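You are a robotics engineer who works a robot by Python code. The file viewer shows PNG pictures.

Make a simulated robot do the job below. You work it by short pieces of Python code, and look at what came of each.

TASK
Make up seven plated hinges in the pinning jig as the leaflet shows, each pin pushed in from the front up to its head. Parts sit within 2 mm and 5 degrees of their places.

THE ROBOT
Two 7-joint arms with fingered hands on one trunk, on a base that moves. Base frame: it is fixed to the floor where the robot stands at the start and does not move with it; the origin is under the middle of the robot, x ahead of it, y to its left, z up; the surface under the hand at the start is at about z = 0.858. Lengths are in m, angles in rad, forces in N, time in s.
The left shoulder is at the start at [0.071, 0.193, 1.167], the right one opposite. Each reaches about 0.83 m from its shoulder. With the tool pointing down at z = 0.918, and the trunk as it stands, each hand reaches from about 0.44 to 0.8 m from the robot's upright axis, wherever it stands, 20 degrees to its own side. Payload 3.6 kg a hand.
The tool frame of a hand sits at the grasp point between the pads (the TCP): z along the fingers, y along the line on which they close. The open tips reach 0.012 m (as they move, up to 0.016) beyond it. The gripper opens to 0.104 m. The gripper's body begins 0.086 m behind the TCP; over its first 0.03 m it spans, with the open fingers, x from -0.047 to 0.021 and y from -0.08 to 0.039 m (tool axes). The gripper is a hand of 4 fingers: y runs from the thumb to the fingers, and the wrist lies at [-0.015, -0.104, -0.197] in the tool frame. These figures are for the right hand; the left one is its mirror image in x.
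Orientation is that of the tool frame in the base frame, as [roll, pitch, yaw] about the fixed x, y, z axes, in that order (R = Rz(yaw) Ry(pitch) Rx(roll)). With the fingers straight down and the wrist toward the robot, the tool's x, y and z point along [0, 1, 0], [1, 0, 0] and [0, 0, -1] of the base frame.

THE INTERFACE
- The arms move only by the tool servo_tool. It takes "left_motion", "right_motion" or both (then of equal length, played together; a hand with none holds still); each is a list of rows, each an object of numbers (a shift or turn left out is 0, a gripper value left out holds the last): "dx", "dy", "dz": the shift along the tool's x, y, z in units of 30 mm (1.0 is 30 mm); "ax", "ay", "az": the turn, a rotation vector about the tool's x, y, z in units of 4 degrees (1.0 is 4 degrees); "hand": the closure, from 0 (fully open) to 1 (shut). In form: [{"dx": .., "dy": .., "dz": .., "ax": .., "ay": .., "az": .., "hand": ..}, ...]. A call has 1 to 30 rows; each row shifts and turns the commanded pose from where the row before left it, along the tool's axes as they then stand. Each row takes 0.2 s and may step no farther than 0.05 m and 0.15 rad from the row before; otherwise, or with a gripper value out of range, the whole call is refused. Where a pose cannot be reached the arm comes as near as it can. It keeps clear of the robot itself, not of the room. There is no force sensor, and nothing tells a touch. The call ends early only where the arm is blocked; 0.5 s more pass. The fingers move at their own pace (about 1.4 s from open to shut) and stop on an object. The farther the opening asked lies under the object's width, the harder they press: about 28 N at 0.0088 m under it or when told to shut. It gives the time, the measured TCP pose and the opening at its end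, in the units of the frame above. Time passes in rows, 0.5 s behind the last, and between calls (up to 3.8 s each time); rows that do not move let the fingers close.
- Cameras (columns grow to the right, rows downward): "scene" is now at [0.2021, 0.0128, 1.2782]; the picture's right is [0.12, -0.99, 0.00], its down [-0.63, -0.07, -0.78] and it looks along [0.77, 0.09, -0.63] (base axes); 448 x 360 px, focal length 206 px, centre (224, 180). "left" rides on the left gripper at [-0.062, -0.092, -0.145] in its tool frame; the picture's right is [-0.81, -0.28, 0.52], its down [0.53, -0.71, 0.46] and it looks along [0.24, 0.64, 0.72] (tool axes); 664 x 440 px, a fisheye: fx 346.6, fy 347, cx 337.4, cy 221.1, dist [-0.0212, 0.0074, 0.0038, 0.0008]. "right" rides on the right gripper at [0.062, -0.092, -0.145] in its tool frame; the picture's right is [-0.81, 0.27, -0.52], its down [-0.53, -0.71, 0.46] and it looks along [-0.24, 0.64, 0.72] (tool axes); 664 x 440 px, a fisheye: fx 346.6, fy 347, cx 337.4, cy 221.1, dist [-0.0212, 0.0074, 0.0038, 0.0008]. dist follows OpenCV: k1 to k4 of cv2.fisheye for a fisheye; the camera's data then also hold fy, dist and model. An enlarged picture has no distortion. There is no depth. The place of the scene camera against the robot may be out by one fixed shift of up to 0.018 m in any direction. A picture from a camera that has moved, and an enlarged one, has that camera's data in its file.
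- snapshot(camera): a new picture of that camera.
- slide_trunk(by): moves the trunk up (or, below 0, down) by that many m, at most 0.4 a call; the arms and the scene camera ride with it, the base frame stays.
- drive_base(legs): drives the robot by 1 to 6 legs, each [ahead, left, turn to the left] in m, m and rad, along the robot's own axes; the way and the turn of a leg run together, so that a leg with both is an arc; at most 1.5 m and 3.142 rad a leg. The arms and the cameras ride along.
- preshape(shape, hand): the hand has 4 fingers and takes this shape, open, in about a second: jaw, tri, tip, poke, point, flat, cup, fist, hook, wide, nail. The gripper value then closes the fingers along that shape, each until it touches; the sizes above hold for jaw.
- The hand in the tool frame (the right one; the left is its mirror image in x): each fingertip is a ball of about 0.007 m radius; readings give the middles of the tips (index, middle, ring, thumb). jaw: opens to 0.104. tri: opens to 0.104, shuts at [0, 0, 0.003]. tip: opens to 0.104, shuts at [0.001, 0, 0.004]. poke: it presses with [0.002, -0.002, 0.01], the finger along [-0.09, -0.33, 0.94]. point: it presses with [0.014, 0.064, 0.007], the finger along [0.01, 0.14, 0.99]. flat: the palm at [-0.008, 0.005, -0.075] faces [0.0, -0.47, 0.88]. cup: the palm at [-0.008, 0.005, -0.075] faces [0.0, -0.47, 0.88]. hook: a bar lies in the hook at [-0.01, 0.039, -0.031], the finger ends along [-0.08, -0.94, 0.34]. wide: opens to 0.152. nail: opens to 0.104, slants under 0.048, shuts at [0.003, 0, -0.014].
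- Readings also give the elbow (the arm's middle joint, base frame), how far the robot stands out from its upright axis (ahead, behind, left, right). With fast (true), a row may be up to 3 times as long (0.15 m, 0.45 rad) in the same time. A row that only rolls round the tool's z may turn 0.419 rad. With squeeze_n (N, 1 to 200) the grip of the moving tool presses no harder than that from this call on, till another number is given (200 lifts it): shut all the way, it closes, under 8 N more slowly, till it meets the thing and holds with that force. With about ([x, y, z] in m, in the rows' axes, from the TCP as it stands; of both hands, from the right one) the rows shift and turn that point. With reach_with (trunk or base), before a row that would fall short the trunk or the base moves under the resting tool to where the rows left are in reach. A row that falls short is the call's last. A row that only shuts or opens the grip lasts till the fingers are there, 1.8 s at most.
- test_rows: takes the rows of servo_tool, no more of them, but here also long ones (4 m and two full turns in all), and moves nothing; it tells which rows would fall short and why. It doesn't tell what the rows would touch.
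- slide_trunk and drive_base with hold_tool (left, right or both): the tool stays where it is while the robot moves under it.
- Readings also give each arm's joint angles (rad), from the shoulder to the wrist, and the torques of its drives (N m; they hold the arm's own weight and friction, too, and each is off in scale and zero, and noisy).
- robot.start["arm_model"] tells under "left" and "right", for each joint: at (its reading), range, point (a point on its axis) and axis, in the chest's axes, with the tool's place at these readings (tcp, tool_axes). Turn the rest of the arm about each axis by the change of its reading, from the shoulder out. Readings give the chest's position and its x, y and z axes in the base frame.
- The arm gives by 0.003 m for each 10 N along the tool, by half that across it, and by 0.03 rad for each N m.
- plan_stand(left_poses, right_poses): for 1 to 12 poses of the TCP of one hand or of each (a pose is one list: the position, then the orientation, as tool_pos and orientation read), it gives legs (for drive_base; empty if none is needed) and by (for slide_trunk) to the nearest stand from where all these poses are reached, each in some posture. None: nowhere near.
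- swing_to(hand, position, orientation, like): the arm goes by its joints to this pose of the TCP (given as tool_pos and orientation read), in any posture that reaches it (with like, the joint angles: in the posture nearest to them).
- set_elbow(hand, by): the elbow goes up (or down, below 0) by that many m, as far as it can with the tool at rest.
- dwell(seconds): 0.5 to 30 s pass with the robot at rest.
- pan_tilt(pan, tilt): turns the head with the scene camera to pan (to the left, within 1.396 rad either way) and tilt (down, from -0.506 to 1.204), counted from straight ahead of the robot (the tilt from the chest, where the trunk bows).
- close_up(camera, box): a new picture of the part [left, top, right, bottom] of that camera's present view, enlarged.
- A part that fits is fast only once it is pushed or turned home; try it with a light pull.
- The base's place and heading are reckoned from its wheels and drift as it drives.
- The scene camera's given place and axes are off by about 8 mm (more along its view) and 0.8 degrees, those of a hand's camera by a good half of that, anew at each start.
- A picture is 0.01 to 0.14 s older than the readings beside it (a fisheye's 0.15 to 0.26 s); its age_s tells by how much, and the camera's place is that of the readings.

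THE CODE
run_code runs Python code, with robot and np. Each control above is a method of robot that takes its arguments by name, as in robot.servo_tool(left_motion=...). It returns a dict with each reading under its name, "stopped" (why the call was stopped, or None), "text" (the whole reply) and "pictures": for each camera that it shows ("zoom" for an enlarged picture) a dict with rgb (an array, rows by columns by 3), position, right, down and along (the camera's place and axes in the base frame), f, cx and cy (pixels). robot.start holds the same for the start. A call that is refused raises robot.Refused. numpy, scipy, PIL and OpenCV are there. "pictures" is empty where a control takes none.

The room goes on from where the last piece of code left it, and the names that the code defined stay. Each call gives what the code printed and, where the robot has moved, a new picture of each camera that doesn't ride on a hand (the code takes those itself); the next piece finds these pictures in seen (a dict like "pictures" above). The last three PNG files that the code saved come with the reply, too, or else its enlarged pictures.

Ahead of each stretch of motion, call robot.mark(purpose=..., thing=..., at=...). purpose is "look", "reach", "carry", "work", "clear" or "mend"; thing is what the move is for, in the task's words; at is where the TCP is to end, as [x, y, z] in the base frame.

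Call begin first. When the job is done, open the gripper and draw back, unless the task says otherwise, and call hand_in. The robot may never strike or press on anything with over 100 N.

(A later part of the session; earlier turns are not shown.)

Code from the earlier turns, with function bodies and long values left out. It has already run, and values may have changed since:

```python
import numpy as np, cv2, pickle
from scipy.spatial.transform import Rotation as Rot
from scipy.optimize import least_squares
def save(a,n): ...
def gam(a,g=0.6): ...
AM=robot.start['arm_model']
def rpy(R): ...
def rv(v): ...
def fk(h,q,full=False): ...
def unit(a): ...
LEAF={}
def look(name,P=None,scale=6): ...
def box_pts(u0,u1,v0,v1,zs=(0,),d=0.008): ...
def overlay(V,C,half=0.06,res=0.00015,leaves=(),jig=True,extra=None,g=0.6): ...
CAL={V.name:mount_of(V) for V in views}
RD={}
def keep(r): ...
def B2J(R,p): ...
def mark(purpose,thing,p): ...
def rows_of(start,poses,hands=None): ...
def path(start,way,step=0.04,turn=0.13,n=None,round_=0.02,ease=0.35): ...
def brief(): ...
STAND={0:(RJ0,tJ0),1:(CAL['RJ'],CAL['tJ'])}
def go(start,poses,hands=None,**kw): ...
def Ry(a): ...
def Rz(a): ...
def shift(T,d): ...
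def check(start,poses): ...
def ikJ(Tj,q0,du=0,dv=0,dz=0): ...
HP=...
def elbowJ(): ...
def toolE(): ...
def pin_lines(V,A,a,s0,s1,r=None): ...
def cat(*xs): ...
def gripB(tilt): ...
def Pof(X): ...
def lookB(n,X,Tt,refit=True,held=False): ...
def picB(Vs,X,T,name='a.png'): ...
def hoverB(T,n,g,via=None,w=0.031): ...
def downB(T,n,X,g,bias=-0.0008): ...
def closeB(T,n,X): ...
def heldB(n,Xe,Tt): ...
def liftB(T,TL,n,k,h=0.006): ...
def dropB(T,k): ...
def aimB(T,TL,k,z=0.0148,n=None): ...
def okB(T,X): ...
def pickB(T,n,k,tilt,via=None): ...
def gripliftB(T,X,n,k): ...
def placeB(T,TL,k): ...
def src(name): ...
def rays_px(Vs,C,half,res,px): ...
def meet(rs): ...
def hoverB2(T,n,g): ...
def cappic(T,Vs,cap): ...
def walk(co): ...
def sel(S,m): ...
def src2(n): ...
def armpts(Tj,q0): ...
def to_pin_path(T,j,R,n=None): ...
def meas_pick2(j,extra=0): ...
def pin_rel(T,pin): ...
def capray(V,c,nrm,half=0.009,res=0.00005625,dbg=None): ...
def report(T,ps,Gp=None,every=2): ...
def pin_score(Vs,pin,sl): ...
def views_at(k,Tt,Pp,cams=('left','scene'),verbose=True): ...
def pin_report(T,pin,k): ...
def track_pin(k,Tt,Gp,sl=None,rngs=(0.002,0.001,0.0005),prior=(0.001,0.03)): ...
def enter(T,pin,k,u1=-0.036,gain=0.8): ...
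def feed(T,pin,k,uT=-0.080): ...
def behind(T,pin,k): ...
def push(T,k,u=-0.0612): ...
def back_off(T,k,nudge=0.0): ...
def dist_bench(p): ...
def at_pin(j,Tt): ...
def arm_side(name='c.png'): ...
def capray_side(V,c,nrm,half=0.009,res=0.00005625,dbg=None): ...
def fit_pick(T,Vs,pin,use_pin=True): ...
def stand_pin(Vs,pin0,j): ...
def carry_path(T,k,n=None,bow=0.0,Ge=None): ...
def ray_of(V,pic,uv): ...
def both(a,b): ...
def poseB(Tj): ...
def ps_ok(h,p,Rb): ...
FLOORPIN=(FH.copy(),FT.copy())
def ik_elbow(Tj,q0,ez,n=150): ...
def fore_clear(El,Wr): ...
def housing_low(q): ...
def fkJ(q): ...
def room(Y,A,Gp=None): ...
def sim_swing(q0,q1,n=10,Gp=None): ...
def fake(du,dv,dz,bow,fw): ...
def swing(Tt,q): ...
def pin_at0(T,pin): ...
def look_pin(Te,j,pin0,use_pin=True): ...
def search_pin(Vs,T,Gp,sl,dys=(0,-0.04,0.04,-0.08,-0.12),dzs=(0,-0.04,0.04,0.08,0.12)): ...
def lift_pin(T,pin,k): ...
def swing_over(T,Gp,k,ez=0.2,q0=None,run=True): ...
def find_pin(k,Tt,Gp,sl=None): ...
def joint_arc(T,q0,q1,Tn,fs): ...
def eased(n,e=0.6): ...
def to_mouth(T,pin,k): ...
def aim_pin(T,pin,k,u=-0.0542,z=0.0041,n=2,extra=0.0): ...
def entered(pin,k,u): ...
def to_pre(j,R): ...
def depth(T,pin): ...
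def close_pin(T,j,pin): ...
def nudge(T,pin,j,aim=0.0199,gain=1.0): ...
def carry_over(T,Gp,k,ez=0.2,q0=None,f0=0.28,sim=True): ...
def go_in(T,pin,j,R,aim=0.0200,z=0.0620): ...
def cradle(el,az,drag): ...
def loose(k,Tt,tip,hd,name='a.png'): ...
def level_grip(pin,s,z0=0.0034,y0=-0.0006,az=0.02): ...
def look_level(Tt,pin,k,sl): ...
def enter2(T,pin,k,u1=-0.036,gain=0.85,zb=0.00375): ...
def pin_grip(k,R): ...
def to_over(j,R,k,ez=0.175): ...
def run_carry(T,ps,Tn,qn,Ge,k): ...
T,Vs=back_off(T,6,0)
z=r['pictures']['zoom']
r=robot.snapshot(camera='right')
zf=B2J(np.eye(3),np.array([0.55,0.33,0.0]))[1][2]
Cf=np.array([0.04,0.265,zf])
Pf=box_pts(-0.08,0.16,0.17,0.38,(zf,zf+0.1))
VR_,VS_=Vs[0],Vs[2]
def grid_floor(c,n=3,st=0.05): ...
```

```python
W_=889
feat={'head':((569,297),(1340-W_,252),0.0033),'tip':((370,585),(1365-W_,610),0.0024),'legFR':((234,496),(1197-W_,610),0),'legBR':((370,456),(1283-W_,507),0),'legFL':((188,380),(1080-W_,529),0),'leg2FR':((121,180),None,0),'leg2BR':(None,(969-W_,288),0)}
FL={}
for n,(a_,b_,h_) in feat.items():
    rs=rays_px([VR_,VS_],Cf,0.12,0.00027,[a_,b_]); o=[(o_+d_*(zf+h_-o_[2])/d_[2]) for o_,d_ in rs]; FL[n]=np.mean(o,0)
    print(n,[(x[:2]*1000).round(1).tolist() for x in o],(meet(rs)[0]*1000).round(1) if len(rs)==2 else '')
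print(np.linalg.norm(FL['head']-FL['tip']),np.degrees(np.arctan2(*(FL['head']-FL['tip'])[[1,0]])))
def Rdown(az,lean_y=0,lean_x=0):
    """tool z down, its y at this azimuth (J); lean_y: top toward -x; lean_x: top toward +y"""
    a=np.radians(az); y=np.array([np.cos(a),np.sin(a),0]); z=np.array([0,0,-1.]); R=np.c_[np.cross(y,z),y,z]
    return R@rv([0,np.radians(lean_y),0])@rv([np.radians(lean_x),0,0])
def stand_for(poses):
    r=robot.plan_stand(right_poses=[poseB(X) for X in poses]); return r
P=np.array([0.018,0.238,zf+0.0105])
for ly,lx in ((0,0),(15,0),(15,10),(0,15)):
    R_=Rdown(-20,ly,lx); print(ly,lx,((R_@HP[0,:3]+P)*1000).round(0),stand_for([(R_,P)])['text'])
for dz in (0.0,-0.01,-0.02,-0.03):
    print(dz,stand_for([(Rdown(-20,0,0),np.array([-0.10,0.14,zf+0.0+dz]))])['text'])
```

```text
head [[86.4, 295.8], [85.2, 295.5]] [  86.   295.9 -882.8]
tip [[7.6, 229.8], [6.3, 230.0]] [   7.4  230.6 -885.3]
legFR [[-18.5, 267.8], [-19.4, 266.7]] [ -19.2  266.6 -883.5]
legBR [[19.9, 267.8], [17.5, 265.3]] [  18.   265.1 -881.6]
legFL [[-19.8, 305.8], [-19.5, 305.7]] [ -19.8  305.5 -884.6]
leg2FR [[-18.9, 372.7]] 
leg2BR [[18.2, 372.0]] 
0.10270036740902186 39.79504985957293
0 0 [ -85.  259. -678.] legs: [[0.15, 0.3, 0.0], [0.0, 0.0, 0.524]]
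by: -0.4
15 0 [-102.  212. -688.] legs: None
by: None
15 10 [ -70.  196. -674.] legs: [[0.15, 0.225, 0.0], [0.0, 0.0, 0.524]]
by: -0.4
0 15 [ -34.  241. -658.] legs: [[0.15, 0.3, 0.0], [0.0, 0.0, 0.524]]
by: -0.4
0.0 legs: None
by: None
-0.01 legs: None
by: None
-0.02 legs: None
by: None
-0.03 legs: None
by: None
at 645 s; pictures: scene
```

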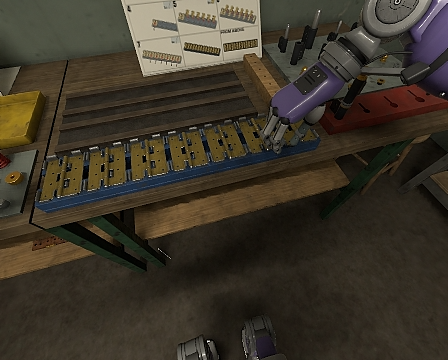

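```python
src('fk'); src('ik')
rg=np.array(AM['right']['range'])
p,r_,pts,axs=fk('right',np.zeros(7)+[0,0,0,0.03,0,0,0],True); print(np.round(pts,4),np.linalg.norm(pts[5]-pts[1]))
for q4 in (0.03,0.2,0.3,0.4,0.5,0.66,0.8):
    p,r_,pts,axs=fk('right',np.array([0,0,0,q4,0,0,0]),True); print(q4,np.linalg.norm(pts[5]-pts[1]).round(4))
def robotJ():
    x,y,h=RD['robot x, y, heading']; R_,p_=B2J(rv([0,0,h]),np.array([x,y,0.0])); return R_,p_
Rr,pr=robotJ(); print('robot in J',pr,np.degrees(rpy(Rr)))
cJ=B2J(np.array(RD['chest axes']).T,np.array(RD['chest position'])); print('chest in robot',Rr.T@(cJ[1]-pr),np.degrees(rpy(Rr.T@cJ[0])))
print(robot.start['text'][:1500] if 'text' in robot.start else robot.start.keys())
```

```text
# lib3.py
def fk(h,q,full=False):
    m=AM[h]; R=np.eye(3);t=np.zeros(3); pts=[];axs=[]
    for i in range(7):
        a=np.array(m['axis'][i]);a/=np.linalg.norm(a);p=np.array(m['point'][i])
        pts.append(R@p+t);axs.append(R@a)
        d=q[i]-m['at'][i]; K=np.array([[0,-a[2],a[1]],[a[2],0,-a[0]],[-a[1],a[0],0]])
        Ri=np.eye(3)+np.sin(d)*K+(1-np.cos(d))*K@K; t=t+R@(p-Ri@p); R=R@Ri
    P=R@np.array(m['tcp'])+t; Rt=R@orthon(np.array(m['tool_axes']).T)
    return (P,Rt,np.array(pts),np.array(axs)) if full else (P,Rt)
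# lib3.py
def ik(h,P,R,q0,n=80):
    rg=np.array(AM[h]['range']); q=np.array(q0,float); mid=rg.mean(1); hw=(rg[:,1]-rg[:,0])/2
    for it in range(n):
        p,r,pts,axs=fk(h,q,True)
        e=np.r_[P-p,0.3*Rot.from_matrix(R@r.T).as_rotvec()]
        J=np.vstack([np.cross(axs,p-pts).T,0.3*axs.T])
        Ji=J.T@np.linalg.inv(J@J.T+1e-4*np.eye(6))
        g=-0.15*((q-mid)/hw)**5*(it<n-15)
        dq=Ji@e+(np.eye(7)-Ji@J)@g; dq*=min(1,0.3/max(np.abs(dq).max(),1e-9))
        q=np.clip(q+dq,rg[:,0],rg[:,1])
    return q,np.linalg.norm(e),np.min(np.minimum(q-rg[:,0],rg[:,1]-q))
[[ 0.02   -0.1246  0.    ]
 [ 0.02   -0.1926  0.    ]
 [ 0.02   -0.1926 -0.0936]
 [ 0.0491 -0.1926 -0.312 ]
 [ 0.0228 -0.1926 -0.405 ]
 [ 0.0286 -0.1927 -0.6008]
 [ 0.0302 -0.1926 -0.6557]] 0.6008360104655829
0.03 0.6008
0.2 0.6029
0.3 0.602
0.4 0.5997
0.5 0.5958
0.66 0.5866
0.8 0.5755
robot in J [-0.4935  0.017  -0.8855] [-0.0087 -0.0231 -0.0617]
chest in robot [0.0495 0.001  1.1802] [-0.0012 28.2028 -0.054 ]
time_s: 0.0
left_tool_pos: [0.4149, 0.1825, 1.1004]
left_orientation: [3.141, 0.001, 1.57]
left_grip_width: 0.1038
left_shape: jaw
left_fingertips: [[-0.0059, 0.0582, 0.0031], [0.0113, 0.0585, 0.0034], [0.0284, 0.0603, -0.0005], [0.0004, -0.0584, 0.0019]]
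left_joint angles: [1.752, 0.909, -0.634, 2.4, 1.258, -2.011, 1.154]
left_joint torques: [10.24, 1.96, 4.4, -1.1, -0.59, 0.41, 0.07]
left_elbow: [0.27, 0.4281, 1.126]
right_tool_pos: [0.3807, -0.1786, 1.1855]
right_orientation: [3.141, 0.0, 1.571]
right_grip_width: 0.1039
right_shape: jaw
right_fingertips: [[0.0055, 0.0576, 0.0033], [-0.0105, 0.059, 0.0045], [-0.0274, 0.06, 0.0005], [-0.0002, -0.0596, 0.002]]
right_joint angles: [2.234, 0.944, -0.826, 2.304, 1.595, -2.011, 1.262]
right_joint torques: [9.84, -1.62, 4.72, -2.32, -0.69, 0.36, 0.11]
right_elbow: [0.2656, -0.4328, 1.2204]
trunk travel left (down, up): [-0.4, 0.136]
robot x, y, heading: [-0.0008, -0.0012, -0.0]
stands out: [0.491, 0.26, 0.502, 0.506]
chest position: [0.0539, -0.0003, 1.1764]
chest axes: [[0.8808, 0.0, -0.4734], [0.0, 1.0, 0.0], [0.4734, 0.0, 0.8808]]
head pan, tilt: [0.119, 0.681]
at 645 s; pictures: none, as the robot has not moved
```

```python
BOX={'top':([-0.071,-0.9,-0.075],[0.6,1.6,-0.026]),'jig':([-0.0576,-0.315,-0.03],[0.058,0.315,0.0135]),'plunger':([-0.01,-0.41,0],[0.016,-0.385,0.126]),
     'leg':([-0.0195,0.267,zf],[0.0185,0.3055,-0.05]),'leg2':([-0.0195,0.372,zf],[0.0185,0.41,-0.05]),'shelf':([0.05,-0.6,zf+0.235],[0.6,0.30,zf+0.285]),'block':([0.075,-0.296,-0.03],[0.355,-0.255,0.006])}
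def body(Y,A):
    S_=[(A[1],0.07,'sh')]+[(A[1]+(A[3]-A[1])*f_,0.058,'ua') for f_ in (0.25,0.5,0.75)]+[(A[3],0.062,'el')]
    d=unit(A[3]-A[5]); S_+=[(A[5]+d*s_,r_,'fa') for s_,r_ in ((0,0.05),(0.06,0.052),(0.09,0.066),(0.12,0.07),(0.16,0.062),(0.22,0.05))]
    S_+=[(Y[0]@h[:3]+Y[1],h[3],'h%d'%i) for i,h in enumerate(HP) if i>0]
    return S_
def clearance(S_,skip=()):
    o=[(np.linalg.norm(p-np.clip(p,*b))-r_,n,nb) for p,r_,n in S_ for nb,b in BOX.items() if (n,nb) not in skip]; m=min(o); return round(m[0]*1000),m[1],m[2]
def ik_pose(Tj,q0,chest=None,el=None,w=0.3):
    Rc,c=chest or B2J(np.array(RD['chest axes']).T,np.array(RD['chest position'])); P=Rc.T@(Tj[1]-c); Rr_=Rc.T@Tj[0]
    def f(q):
        p,r_,pts,axs=fk('right',q,True); o=np.r_[(P-p)*10,Rot.from_matrix(Rr_@r_.T).as_rotvec()*3]
        return np.r_[o,(Rc@pts[3]+c-el)*w*0.1] if el is not None else np.r_[o,(q-q0)*0.002]
    s=least_squares(f,np.clip(q0,rg[:,0]+1e-3,rg[:,1]-1e-3),bounds=(rg[:,0],rg[:,1])); q=s.x; p,r_,pts,axs=fk('right',q,True)
    return q,np.abs(s.fun[:6]).max()/10,np.min(np.minimum(q-rg[:,0],rg[:,1]-q)),pts@Rc.T+c
def inrobot(p): return Rr@np.array(p)+pr
Th=(Rr@Rdown(-105,0,5),inrobot([0.17,-0.30,0.52]))
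for el in ([-0.1,-0.2,0.9],[-0.1,-0.3,0.9]):
    qh,e,m,A=ik_pose(Th,np.array([0.2,0.1,0,1.2,0,0,0]),el=inrobot(el)); print(qh.round(2),round(e,4),round(m,2),((A[[1,3,5]]-pr)@Rr).round(3).tolist())
q_=np.array(RD['right_joint angles'])
for f_ in np.linspace(0,1,11):
    Y,A=fkJ(q_*(1-f_)+qh*f_); print(round(f_,1),(Y[1]*1000).round(0),(A[3]*1000).round(0),clearance(body(Y,A)))
```

```text
[-0.03  0.03  0.04  1.6  -0.52 -1.27  2.02] 0.0 0.43 [[0.067, -0.192, 1.171], [-0.063, -0.201, 0.886], [0.178, -0.212, 0.726]]
[ 0.01  0.31 -0.27  1.6  -0.31 -1.4   2.31] 0.0 0.61 [[0.067, -0.192, 1.171], [-0.048, -0.28, 0.893], [0.178, -0.212, 0.726]]
0.0 [ -83. -191.   53.] [-304. -455.  214.] (34, 'h7', 'jig')
0.1 [ -78. -192.    3.] [-298. -443.  183.] (-5, 'h3', 'jig')
0.2 [ -78. -191.  -46.] [-300. -428.  149.] (-14, 'h4', 'jig')
0.3 [ -82. -188.  -95.] [-309. -412.  116.] (-16, 'h5', 'jig')
0.4 [ -91. -186. -144.] [-327. -394.   84.] (-25, 'h5', 'jig')
0.5 [-106. -186. -194.] [-351. -375.   55.] (-19, 'h5', 'top')
0.6 [-128. -193. -242.] [-382. -355.   31.] (6, 'fa', 'top')
0.7 [-159. -206. -286.] [-418. -333.   14.] (37, 'h1', 'top')
0.8 [-202. -227. -325.] [-458. -311.    3.] (86, 'h1', 'top')
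0.9 [-257. -254. -353.] [-500. -288.    1.] (140, 'h1', 'top')
1.0 [-324. -284. -367.] [-543. -264.    7.] (197, 'h1', 'top')
at 645 s; pictures: none, as the robot has not moved
```

```python
T=shift(toolE(),[-0.002,0.001,-0.001])
Rs=Rz(90); ps_=np.array([-0.385,0.005,zf])
for tilt in (50,):
    chest=(Rs@Ry(tilt),Rs@np.array([0.185,0,0.78])+ps_)
    for q0 in ([0.6,0.1,0,0.6,-1.0,-0.5,2.3],[0.6,0.1,0,0.6,2.2,0.5,-0.8]):
        for nm,Y in (('hover',(Rdown(-15,0,5),np.array([-0.08,0.18,zf+0.12]))),('pinch',(Rdown(-15,10,5),np.array([0.018,0.238,zf-0.007]))),('dragged',(Rdown(-25,0,0),np.array([-0.02,0.115,zf-0.003]))),('regrip',(Rdown(-25,0,0),np.array([-0.003,0.155,zf-0.007])))):
            q,e,m,A=ik_pose(Y,np.array(q0),chest,el=np.array([-0.18,-0.1,zf+0.45])); print(nm,q.round(2),round(e,4),round(m,2),(A[[1,3,5]]*1000).round(0).tolist(),clearance(body(Y,A)))
qh1,e,m,A=ik_pose(Th,np.array([0.2,0.1,0,1.2,0,-1,2]),el=inrobot([-0.1,-0.23,0.9])); qh2=qh1+[0,0,0,0,np.pi,-2*qh1[5],-np.pi]
for W in ([-0.20,-0.30,0.03],[-0.22,-0.36,0.0],[-0.25,-0.40,-0.03]):
  for az in (95,60):
    Tw=(Rdown(az),np.array(W)); qw,e,m,A=ik_pose(Tw,q_,el=np.array([-0.45,-0.47,0.12])); print(W,az,qw.round(2),round(e,4),round(m,2),check(T,path(T,[Tw],n=8)))
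    for qh in (qh1,qh2):
        o=[]
        for f_ in np.linspace(0,1,11):
            Y,A=fkJ(qw*(1-f_)+qh*f_); o.append((clearance(body(Y,A)),np.linalg.norm(np.cross(Y[1]-Tw[1],unit(Th[1]-Tw[1])))))
        print('   ',min(x[0] for x in o),round(max(x[1] for x in o),3))
```

```text
hover [ 0.03  0.02  0.05  1.7  -0.56 -1.08  2.14] 0.0 0.43 [[-192.0, 203.0, -121.0], [-183.0, -11.0, -350.0], [-168.0, 188.0, -560.0]] (60, 'sh', 'top')
pinch [ 0.55  0.13  0.21  0.71 -0.92 -0.49  2.57] 0.0 0.43 [[-192.0, 203.0, -121.0], [-145.0, 132.0, -422.0], [-79.0, 212.0, -693.0]] (5, 'h1', 'leg')
dragged [ 0.4   0.08  0.15  0.77 -0.78 -0.7   2.6 ] 0.0 0.4 [[-192.0, 203.0, -121.0], [-165.0, 88.0, -411.0], [-121.0, 146.0, -691.0]] (56, 'h1', 'leg')
regrip [ 0.49  0.1   0.17  0.73 -0.73 -0.72  2.52] 0.0 0.49 [[-192.0, 203.0, -121.0], [-156.0, 115.0, -419.0], [-104.0, 186.0, -695.0]] (19, 'h1', 'leg')
hover [ 0.03  0.02  0.05  1.7   2.58  1.08 -1.01] 0.0 0.28 [[-192.0, 203.0, -121.0], [-183.0, -11.0, -350.0], [-168.0, 188.0, -560.0]] (60, 'sh', 'top')
pinch [ 0.55  0.13  0.21  0.71  2.23  0.49 -0.58] 0.0 0.53 [[-192.0, 203.0, -121.0], [-145.0, 132.0, -422.0], [-79.0, 212.0, -693.0]] (5, 'h1', 'leg')
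dragged [ 0.4   0.08  0.15  0.77  2.36  0.7  -0.54] 0.0 0.48 [[-192.0, 203.0, -121.0], [-165.0, 88.0, -411.0], [-121.0, 146.0, -691.0]] (56, 'h1', 'leg')
regrip [ 0.49  0.1   0.17  0.73  2.41  0.72 -0.63] 0.0 0.46 [[-192.0, 203.0, -121.0], [-156.0, 115.0, -419.0], [-104.0, 186.0, -695.0]] (19, 'h1', 'leg')
[-0.2, -0.3, 0.03] 95 [ 2.97  1.86 -2.51  2.12  1.97 -1.47 -1.31] 0.0 0.0 True
    (-35, 'h5', 'jig') 0.268
    (-35, 'h5', 'top') 0.389
[-0.2, -0.3, 0.03] 60 [ 2.97  2.19 -2.35  2.31  1.67 -1.43 -0.75] 0.0 0.0 True
    (-35, 'h5', 'jig') 0.268
    (-35, 'h5', 'top') 0.36
[-0.22, -0.36, 0.0] 95 [ 2.97  2.03 -2.46  1.97  1.88 -1.65 -1.5 ] 0.0 0.0 True
    (-35, 'h5', 'jig') 0.263
    (-35, 'h5', 'jig') 0.431
[-0.22, -0.36, 0.0] 60 [ 2.97  2.32 -2.28  2.14  1.66 -1.57 -1.01] 0.0 0.0 True
    (-35, 'h5', 'jig') 0.27
    (-35, 'h5', 'top') 0.403
[-0.25, -0.4, -0.03] 95 [ 2.97  2.16 -2.41  1.87  1.78 -1.78 -1.66] 0.0 0.0 True
    (-35, 'h5', 'jig') 0.267
    (-35, 'h5', 'jig') 0.467
[-0.25, -0.4, -0.03] 60 [ 2.9   2.4  -2.22  2.01  1.66 -1.6  -1.22] 0.0 0.06 True
    (-35, 'h5', 'top') 0.278
    (-35, 'h5', 'top') 0.446
at 645 s; pictures: scene
```

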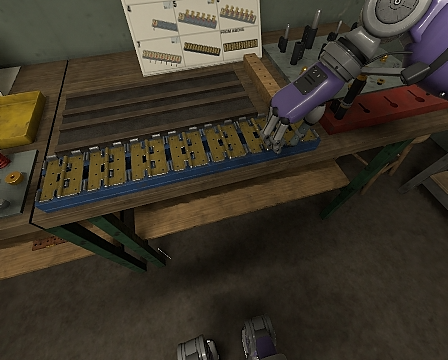

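```python
way=[(Rdown(72,0,0),np.array([-0.175,-0.265,0.055])),(Rdown(20,0,0),np.array([-0.235,-0.335,-0.06])),(Rdown(-45,0,3),np.array([-0.275,-0.33,-0.23])),Th]
ps=path(T,way,step=0.045,turn=0.145,round_=0.05,ease=0.12); print(len(ps))
rows=rows_of(T,ps); print(max(np.linalg.norm([r['ax'],r['ay'],r['az']]) for r in rows)*np.radians(4),max(np.linalg.norm([r['dx'],r['dy'],r['dz']]) for r in rows)*0.03)
print(robot.test_rows(right_motion=rows)['text'])
q=q_.copy()
for i,Y in enumerate(ps):
    q,e,m=ikJ(Y,q); A=fkJ(q)[1]
    if i%2==0 or i==len(ps)-1: print((Y[1]*1000).round(0),q.round(2),round(e,4),(A[3]*1000).round(0),clearance(body(Y,A)))
```

```text
26
0.14238853234981785 0.03633172753035781
every row is in reach
right fingertips at the last pose, as now bent (base frame): [[0.057, -0.139, 0.515], [0.041, -0.131, 0.514], [0.037, -0.104, 0.575], [0.068, -0.099, 0.519]]
[-110. -212.   52.] [ 1.3   1.34 -0.83  2.08  1.93 -1.22 -0.95] 0.0 [-346. -475.  235.] (53, 'h7', 'jig')
[-166. -258.   53.] [ 1.27  1.73 -0.98  2.26  2.07 -0.91 -0.97] 0.0 [-435. -488.  315.] (80, 'h3', 'jig')
[-190. -283.   26.] [ 1.48  1.88 -1.35  2.34  1.96 -0.7  -0.84] 0.0 [-482. -481.  329.] (80, 'h3', 'jig')
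[-208. -304.   -8.] [ 1.32  1.98 -1.43  2.38  1.76 -0.39 -0.61] 0.0 [-497. -474.  354.] (85, 'h3', 'top')
[-226. -325.  -44.] [ 1.21  2.   -1.57  2.4   0.83 -0.17  0.39] 0.0 [-496. -472.  363.] (96, 'h3', 'top')
[-240. -334.  -83.] [ 1.22  1.92 -1.76  2.4  -0.2  -0.37  1.52] 0.0 [-486. -479.  341.] (116, 'h3', 'top')
[-250. -333. -125.] [ 0.73  1.75 -1.48  2.38 -0.44 -0.74  2.01] 0.0 [-432. -488.  311.] (129, 'h4', 'top')
[-260. -332. -168.] [ 0.4   1.56 -1.21  2.32 -0.36 -1.    2.15] 0.0 [-420. -488.  255.] (144, 'h4', 'top')
[-270. -331. -210.] [-0.05  1.31 -0.7   2.22 -0.26 -1.15  2.11] 0.0 [-460. -472.  188.] (171, 'h4', 'top')
[-282. -323. -249.] [-0.3   0.65 -0.15  2.11 -0.29 -1.15  1.65] 0.0 [-586. -362.   88.] (188, 'h1', 'top')
[-295. -311. -284.] [-0.23  0.25  0.01  1.98 -0.42 -1.15  1.53] 0.0 [-607. -251.   39.] (179, 'h1', 'top')
[-307. -300. -318.] [-0.15  0.14  0.    1.84 -0.49 -1.21  1.72] 0.0 [-590. -217.   20.] (180, 'h1', 'top')
[-318. -288. -350.] [-0.07  0.06  0.02  1.69 -0.52 -1.26  1.92] 0.0 [-570. -193.    6.] (189, 'h1', 'top')
[-324. -283. -365.] [-0.03  0.02  0.04  1.61 -0.53 -1.28  2.01] 0.0 [-559. -182.   -0.] (196, 'h1', 'top')
at 645 s; pictures: scene
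```

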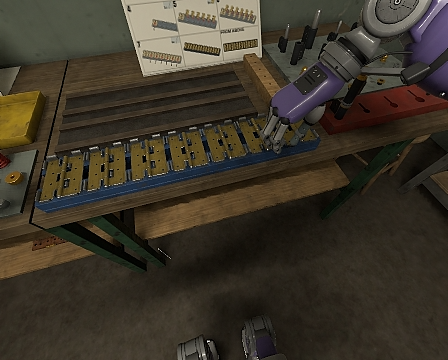

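```python
mark('mend','fetch the dropped pin from the floor',np.array([0.018,0.238,zf]))
go(T,ps); brief(); print('elbow',elbowJ(),RD['stands out'],RD['chest position'])
Y,A=fkJ(RD['right_joint angles']); print(((A[[1,3,5]]-pr)@Rr).round(3).tolist(),((Y[1]-pr)@Rr).round(3))
```

```text
t 650.8 tcpJ [-321.9 -284.2 -362.6] rpy [-175.1   -0.1  -15.6] w 0.0234 q [0.531, 0.796, -1.269, 1.62, 0.241, -1.438, 3.019]
 tips [[0.0095, 0.0192, 0.0043], [-0.0097, 0.0205, 0.0042], [-0.0245, -0.0066, -0.0547], [0.0004, -0.0209, 0.0032]]
elbow [-0.4075 -0.3789  0.0482] [0.419, 0.26, 0.599, 0.47] [0.0088, 0.2057, 1.1776]
[[0.068, -0.191, 1.172], [0.086, -0.396, 0.933], [0.181, -0.213, 0.729]] [ 0.173 -0.301  0.523]
at 651 s; pictures: scene
```

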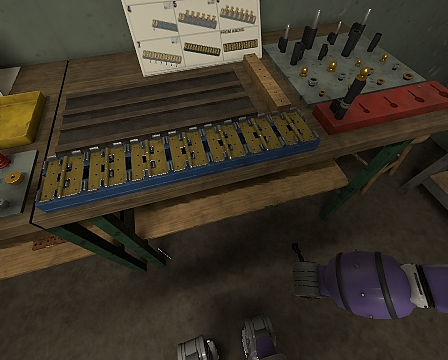

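```python
keep(robot.set_elbow(hand='right',by=-0.045)); brief(); print(RD['stands out'])
Y,A=fkJ(RD['right_joint angles']); print(((A[[1,3,5]]-pr)@Rr).round(3).tolist(),((Y[1]-pr)@Rr).round(3))
```

```text
t 652.7 tcpJ [-321.9 -286.8 -363.2] rpy [-175.2   -0.2  -15.3] w 0.0234 q [-0.009, 0.281, -0.229, 1.618, -0.339, -1.398, 2.269]
 tips [[0.0095, 0.0192, 0.0043], [-0.0097, 0.0205, 0.0042], [-0.0245, -0.0066, -0.0547], [0.0004, -0.0209, 0.0032]]
[0.419, 0.26, 0.598, 0.361]
[[0.069, -0.192, 1.172], [-0.052, -0.272, 0.893], [0.18, -0.213, 0.728]] [ 0.172 -0.302  0.522]
at 653 s; pictures: scene
```

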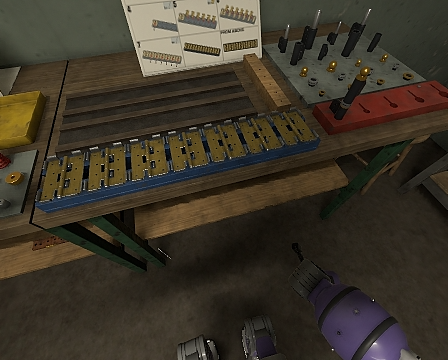

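```python
BASE1=list(RD['robot x, y, heading']); HEAD1=list(RD['head pan, tilt']); CAL1=dict(CAL); LEAF1=dict(LEAF)
keep(robot.drive_base(legs=[[0.030,-0.045,1.571]]))
Rr,pr=robotJ(); print('robot in J',pr,np.degrees(rpy(Rr)),RD['stands out']); brief()
r=keep(robot.pan_tilt(pan=-0.85,tilt=0.85))
Y,A=fkJ(RD['right_joint angles']); print((A[[1,3,5]]*1000).round(0).tolist(),clearance(body(Y,A)))
save(gam(robot.snapshot(camera='left')['pictures']['left']['rgb']),'b.png'); save(gam(robot.snapshot(camera='right')['pictures']['right']['rgb']),'c.png')
```

```text
robot in J [-0.4521  0.0114 -0.8855] [-0.0231  0.0086 89.6635] [0.419, 0.26, 0.599, 0.36]
t 656.9 tcpJ [-144.9  183.2 -362.9] rpy [-175.2   -0.2   74.5] w 0.0234 q [-0.009, 0.283, -0.23, 1.618, -0.339, -1.398, 2.272]
 tips [[0.0095, 0.0192, 0.0043], [-0.0097, 0.0205, 0.0042], [-0.0245, -0.0066, -0.0547], [0.0004, -0.0209, 0.0032]]
[[-256.0, 78.0, 286.0], [-176.0, -43.0, 7.0], [-234.0, 190.0, -158.0]] (48, 'el', 'top')
at 658 s; pictures: scene, b.png, c.png
```

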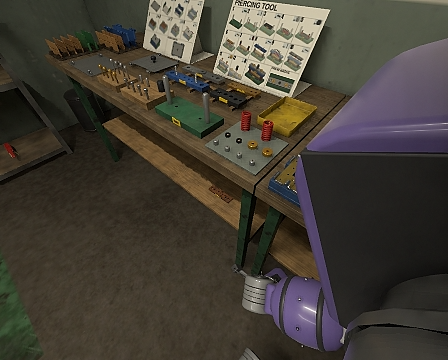

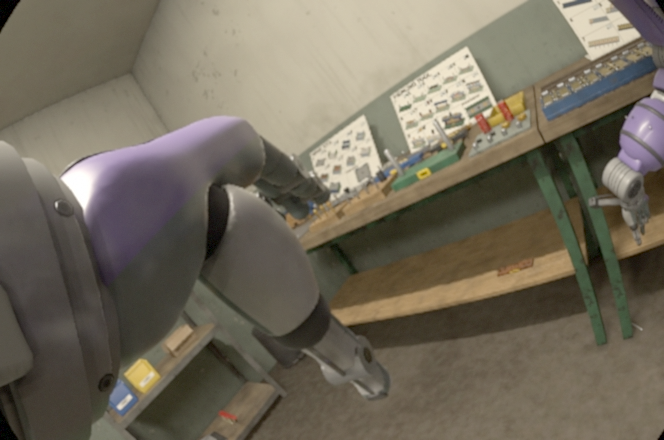

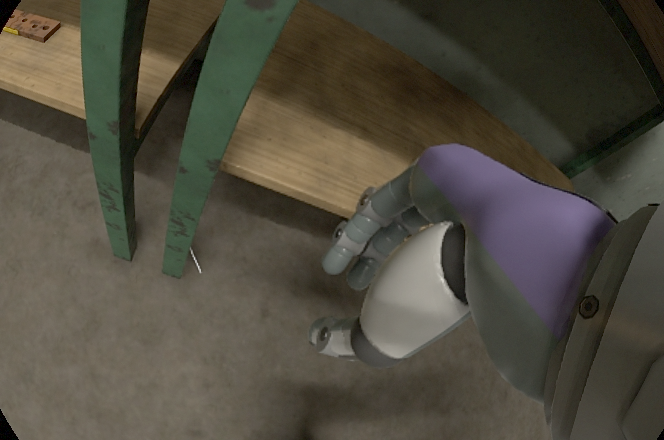

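```python
def floor_views(C,half=0.09,cams=('right','left')):
    P_=box_pts(C[0]-half,C[0]+half,C[1]-half,C[1]+half,(zf,zf+0.03)); return [look(c,P_) for c in cams]
def leg_lines(h=0.05):
    A=[];B=[]
    for v0,v1 in ((0.267,0.3055),(0.372,0.410)):
        c=np.array([[-0.0193,v0,zf],[0.0185,v0,zf],[0.0185,v1,zf],[-0.0193,v1,zf]])
        for i in (0,3):
            for f_ in np.arange(0,1,0.2): A.append(c[i]+(c[(i+1)%4]-c[i])*f_); B.append(c[i]+(c[(i+1)%4]-c[i])*(f_+0.1))
        for i in (0,1,3):
            for z in np.arange(0,h,0.008): A.append(c[i]+[0,0,z]);B.append(c[i]+[0,0,z+0.004])
    return np.array(A),np.array(B)
a=unit(FL['tip']-FL['head']); FP=(FL['head']-0.0026*a,a)
Cf=np.array([0.01,0.29,zf]); Vs=floor_views(Cf,0.12)
save(np.hstack([overlay(X,Cf,0.11,0.00025,jig=False,g=0.45,extra=cat(leg_lines(),pin_lines(X,*FP,0,0.106))) for X in Vs]),'a.png'); print([X.t for X in Vs])
```

```text
[array([-0.1999,  0.264 , -0.211 ]), array([-0.9044,  0.2435,  0.1934])]
at 658 s; pictures: a.png
```

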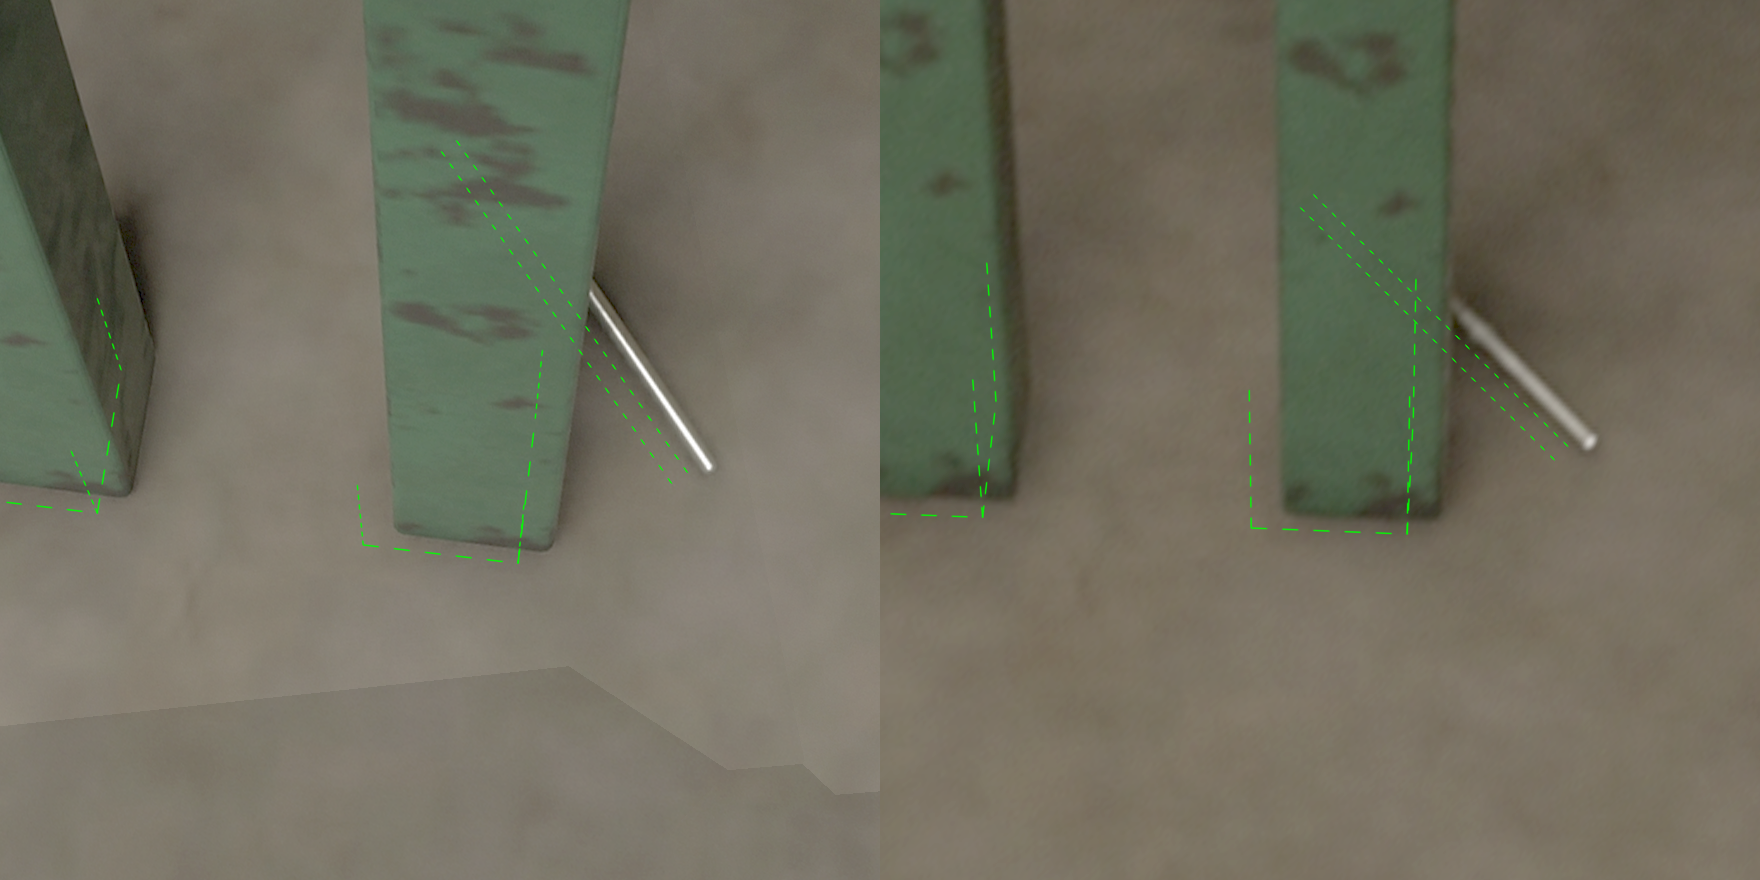

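```python
CAL['tJ']=CAL['tJ']+CAL['RJ']@np.array([0.004,-0.0085,0])
TRUNK1=list(RD['trunk travel left (down, up)'])
keep(robot.slide_trunk(by=-0.4)); brief()
Rr,pr=robotJ(); cJ=B2J(np.array(RD['chest axes']).T,np.array(RD['chest position'])); print('robot',pr,'chest in robot',Rr.T@(cJ[1]-pr),np.degrees(rpy(Rr.T@cJ[0])),RD['stands out'],RD['trunk travel left (down, up)'],RD['head pan, tilt'])
Y,A=fkJ(RD['right_joint angles']); print((A[[1,3,5]]*1000).round(0).tolist(),clearance(body(Y,A)),RD['left_tool_pos'],RD['left_joint angles'])
save(gam(robot.snapshot(camera='left')['pictures']['left']['rgb']),'b.png'); save(gam(robot.snapshot(camera='right')['pictures']['right']['rgb']),'c.png')
```

```text
t 663.6 tcpJ [-147.5  189.6 -763.2] rpy [-175.4   -0.1   74.5] w 0.0234 q [0.112, 0.278, -0.215, 1.655, -0.417, -1.258, 2.372]
 tips [[0.0095, 0.0192, 0.0043], [-0.0097, 0.0205, 0.0042], [-0.0245, -0.0066, -0.0547], [0.0004, -0.0209, 0.0032]]
robot [-0.4561  0.0198 -0.8855] chest in robot [ 0.1473 -0.0033  0.7928] [ 0.0003 47.5897  0.0226] [0.419, 0.29, 0.591, 0.361] [-0.001, 0.535] [-0.852, 0.848]
[[-259.0, 180.0, -108.0], [-180.0, 1.0, -354.0], [-237.0, 201.0, -557.0]] (102, 'h4', 'leg') [-0.2501, 0.6283, 0.6235] [2.368, 2.199, -1.761, 2.056, 2.855, -1.168, -1.679]
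at 664 s; pictures: scene, b.png, c.png
```

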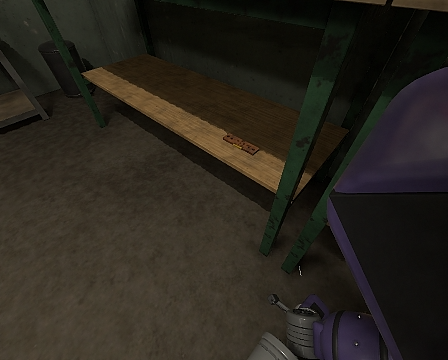

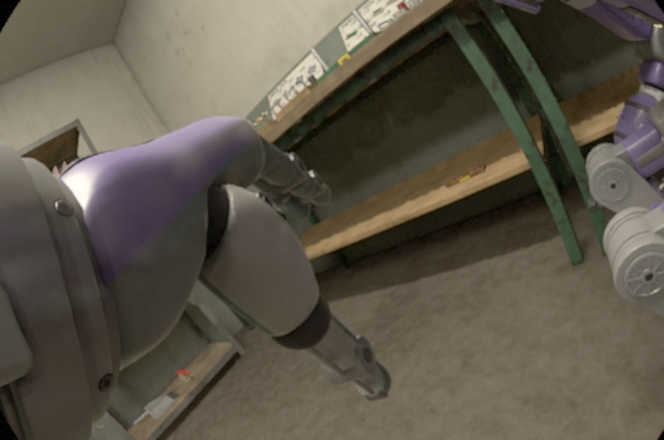

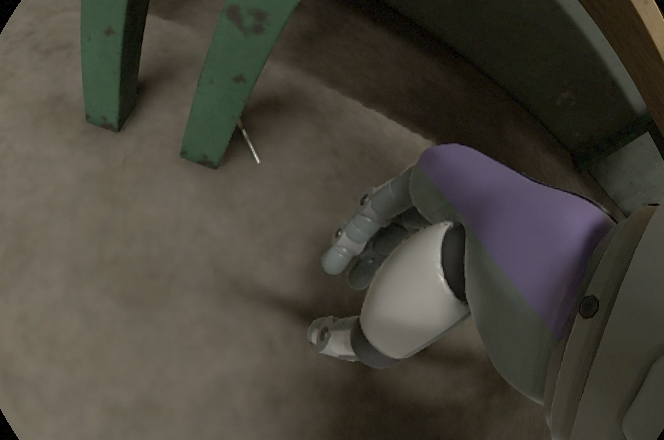

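```python
Cf=np.array([0.01,0.27,zf]); Vs=floor_views(Cf,0.12,('right','scene'))
save(np.hstack([overlay(X,Cf,0.09,0.0002,jig=False,g=0.45,extra=cat(leg_lines(),pin_lines(X,*FP,0,0.106))) for X in Vs]),'a.png'); print([X.t for X in Vs])
T=toolE()
def trial(Y,T0=None,n=12):
    T0=T0 or T; x=robot.test_rows(right_motion=rows_of(T0,path(T0,[Y],n=n,ease=0)))['text']; return x.split('\n')[0][:330]
for nm,Y in (('under',(Rdown(-15),np.array([-0.15,0.17,zf-0.007]))),('under-20',(Rdown(-15),np.array([-0.15,0.17,zf-0.02]))),('-100',(Rdown(-15),np.array([-0.10,0.20,zf-0.007]))),('-50',(Rdown(-15),np.array([-0.05,0.21,zf-0.007]))),('-50 lean',(Rdown(-15,10,5),np.array([-0.05,0.238,zf-0.007]))),('pinch',(Rdown(-15,10,5),np.array([0.018,0.238,zf-0.007])))):
    q,e,m,A=ik_pose(Y,np.array(RD['right_joint angles']),el=np.array([-0.22,-0.1,zf+0.45])); print(nm,q.round(2),round(e,4),round(np.linalg.norm(A[5]-A[1]),3),trial(Y))
```

```text
[array([-0.2021,  0.274 , -0.6118]), array([-0.3826,  0.2933, -0.0354])]
under [ 0.53  0.05 -0.13  0.64 -0.85 -0.82  2.7 ] 0.0 0.588 every row is in reach
under-20 [ 0.66  0.03 -0.13  0.36 -0.96 -0.73  2.87] 0.0 0.601 every row is in reach
-100 [ 0.6   0.1  -0.01  0.59 -0.82 -0.75  2.58] 0.0 0.591 every row is in reach
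-50 [ 0.69  0.16  0.08  0.44 -0.86 -0.63  2.54] 0.0 0.598 every row is in reach
-50 lean [ 0.65  0.17  0.1   0.48 -1.01 -0.47  2.75] 0.0 0.597 every row is in reach
pinch [ 0.79  0.28  0.27  0.19 -1.33 -0.29  2.92] 0.0075 0.603 right hand would fall short: row 12 (row 12: joint 7 at its end (1 is at the shoulder); short by 0.007 m and 0.0 rad; no clear posture reaches the last pose from here; with reach_with the robot looks for a place from which the rows are in reach)
at 664 s; pictures: scene, a.png
```

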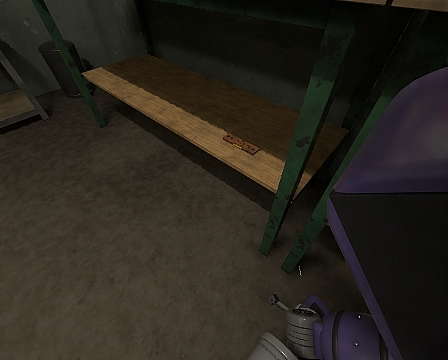

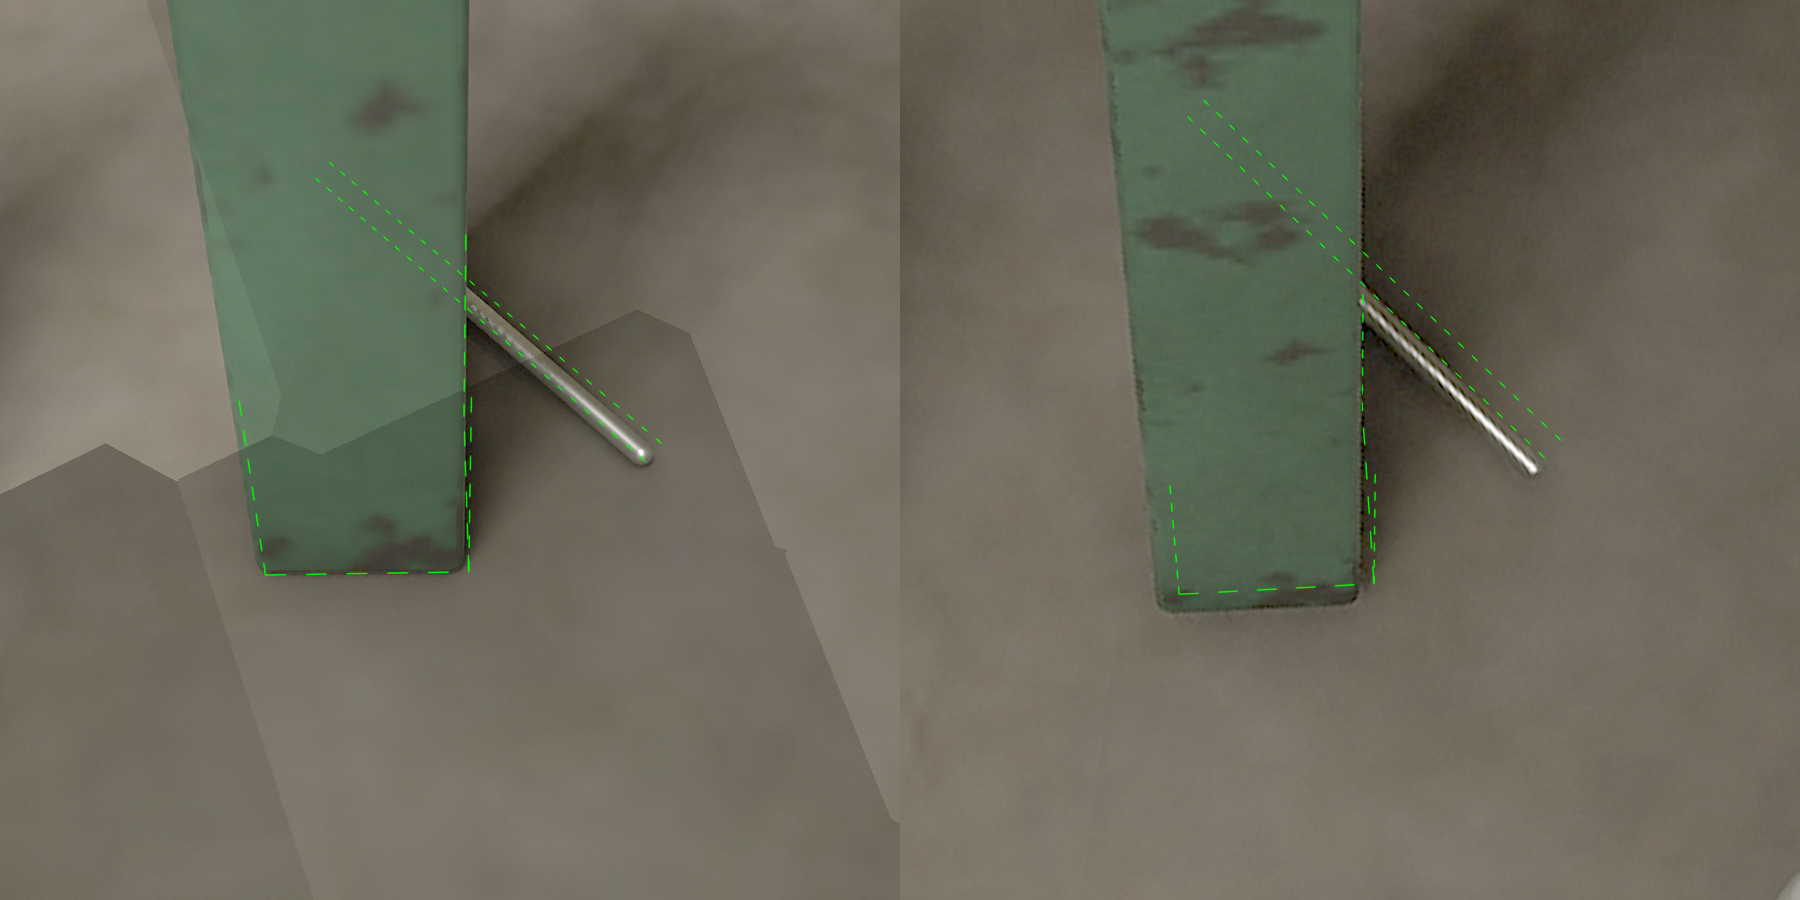

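```python
keep(robot.drive_base(legs=[[0.028,-0.066,0.0]]))
keep(robot.preshape(shape='nail',hand='right')); brief()
Rr,pr=robotJ(); print('robot in J',pr,np.degrees(rpy(Rr)),RD['stands out'])
Y,A=fkJ(RD['right_joint angles']); print((A[[1,3,5]]*1000).round(0).tolist(),clearance(body(Y,A)))
Vs=floor_views(Cf,0.12,('right','scene')); VA=Vs[0]; TA_=toolE()
save(np.hstack([overlay(X,Cf,0.09,0.0002,jig=False,g=0.45,extra=cat(leg_lines(),pin_lines(X,*FP,0,0.106))) for X in Vs]),'a.png'); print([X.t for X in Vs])
save(gam(Vs[0].base['rgb']),'b.png'); src('hand_of'); src('ramp')
```

```text
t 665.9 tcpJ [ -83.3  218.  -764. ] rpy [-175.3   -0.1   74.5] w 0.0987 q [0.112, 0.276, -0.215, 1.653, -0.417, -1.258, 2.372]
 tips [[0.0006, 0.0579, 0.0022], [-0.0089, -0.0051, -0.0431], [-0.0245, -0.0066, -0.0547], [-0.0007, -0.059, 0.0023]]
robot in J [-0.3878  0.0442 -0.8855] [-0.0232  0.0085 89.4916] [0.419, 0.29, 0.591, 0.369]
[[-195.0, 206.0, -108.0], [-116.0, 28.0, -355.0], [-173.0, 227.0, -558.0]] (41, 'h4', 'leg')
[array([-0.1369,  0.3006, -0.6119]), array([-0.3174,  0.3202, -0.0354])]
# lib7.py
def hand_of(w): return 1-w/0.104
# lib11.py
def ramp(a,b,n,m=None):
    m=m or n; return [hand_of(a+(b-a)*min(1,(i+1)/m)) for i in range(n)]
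at 666 s; pictures: scene, a.png, b.png
```

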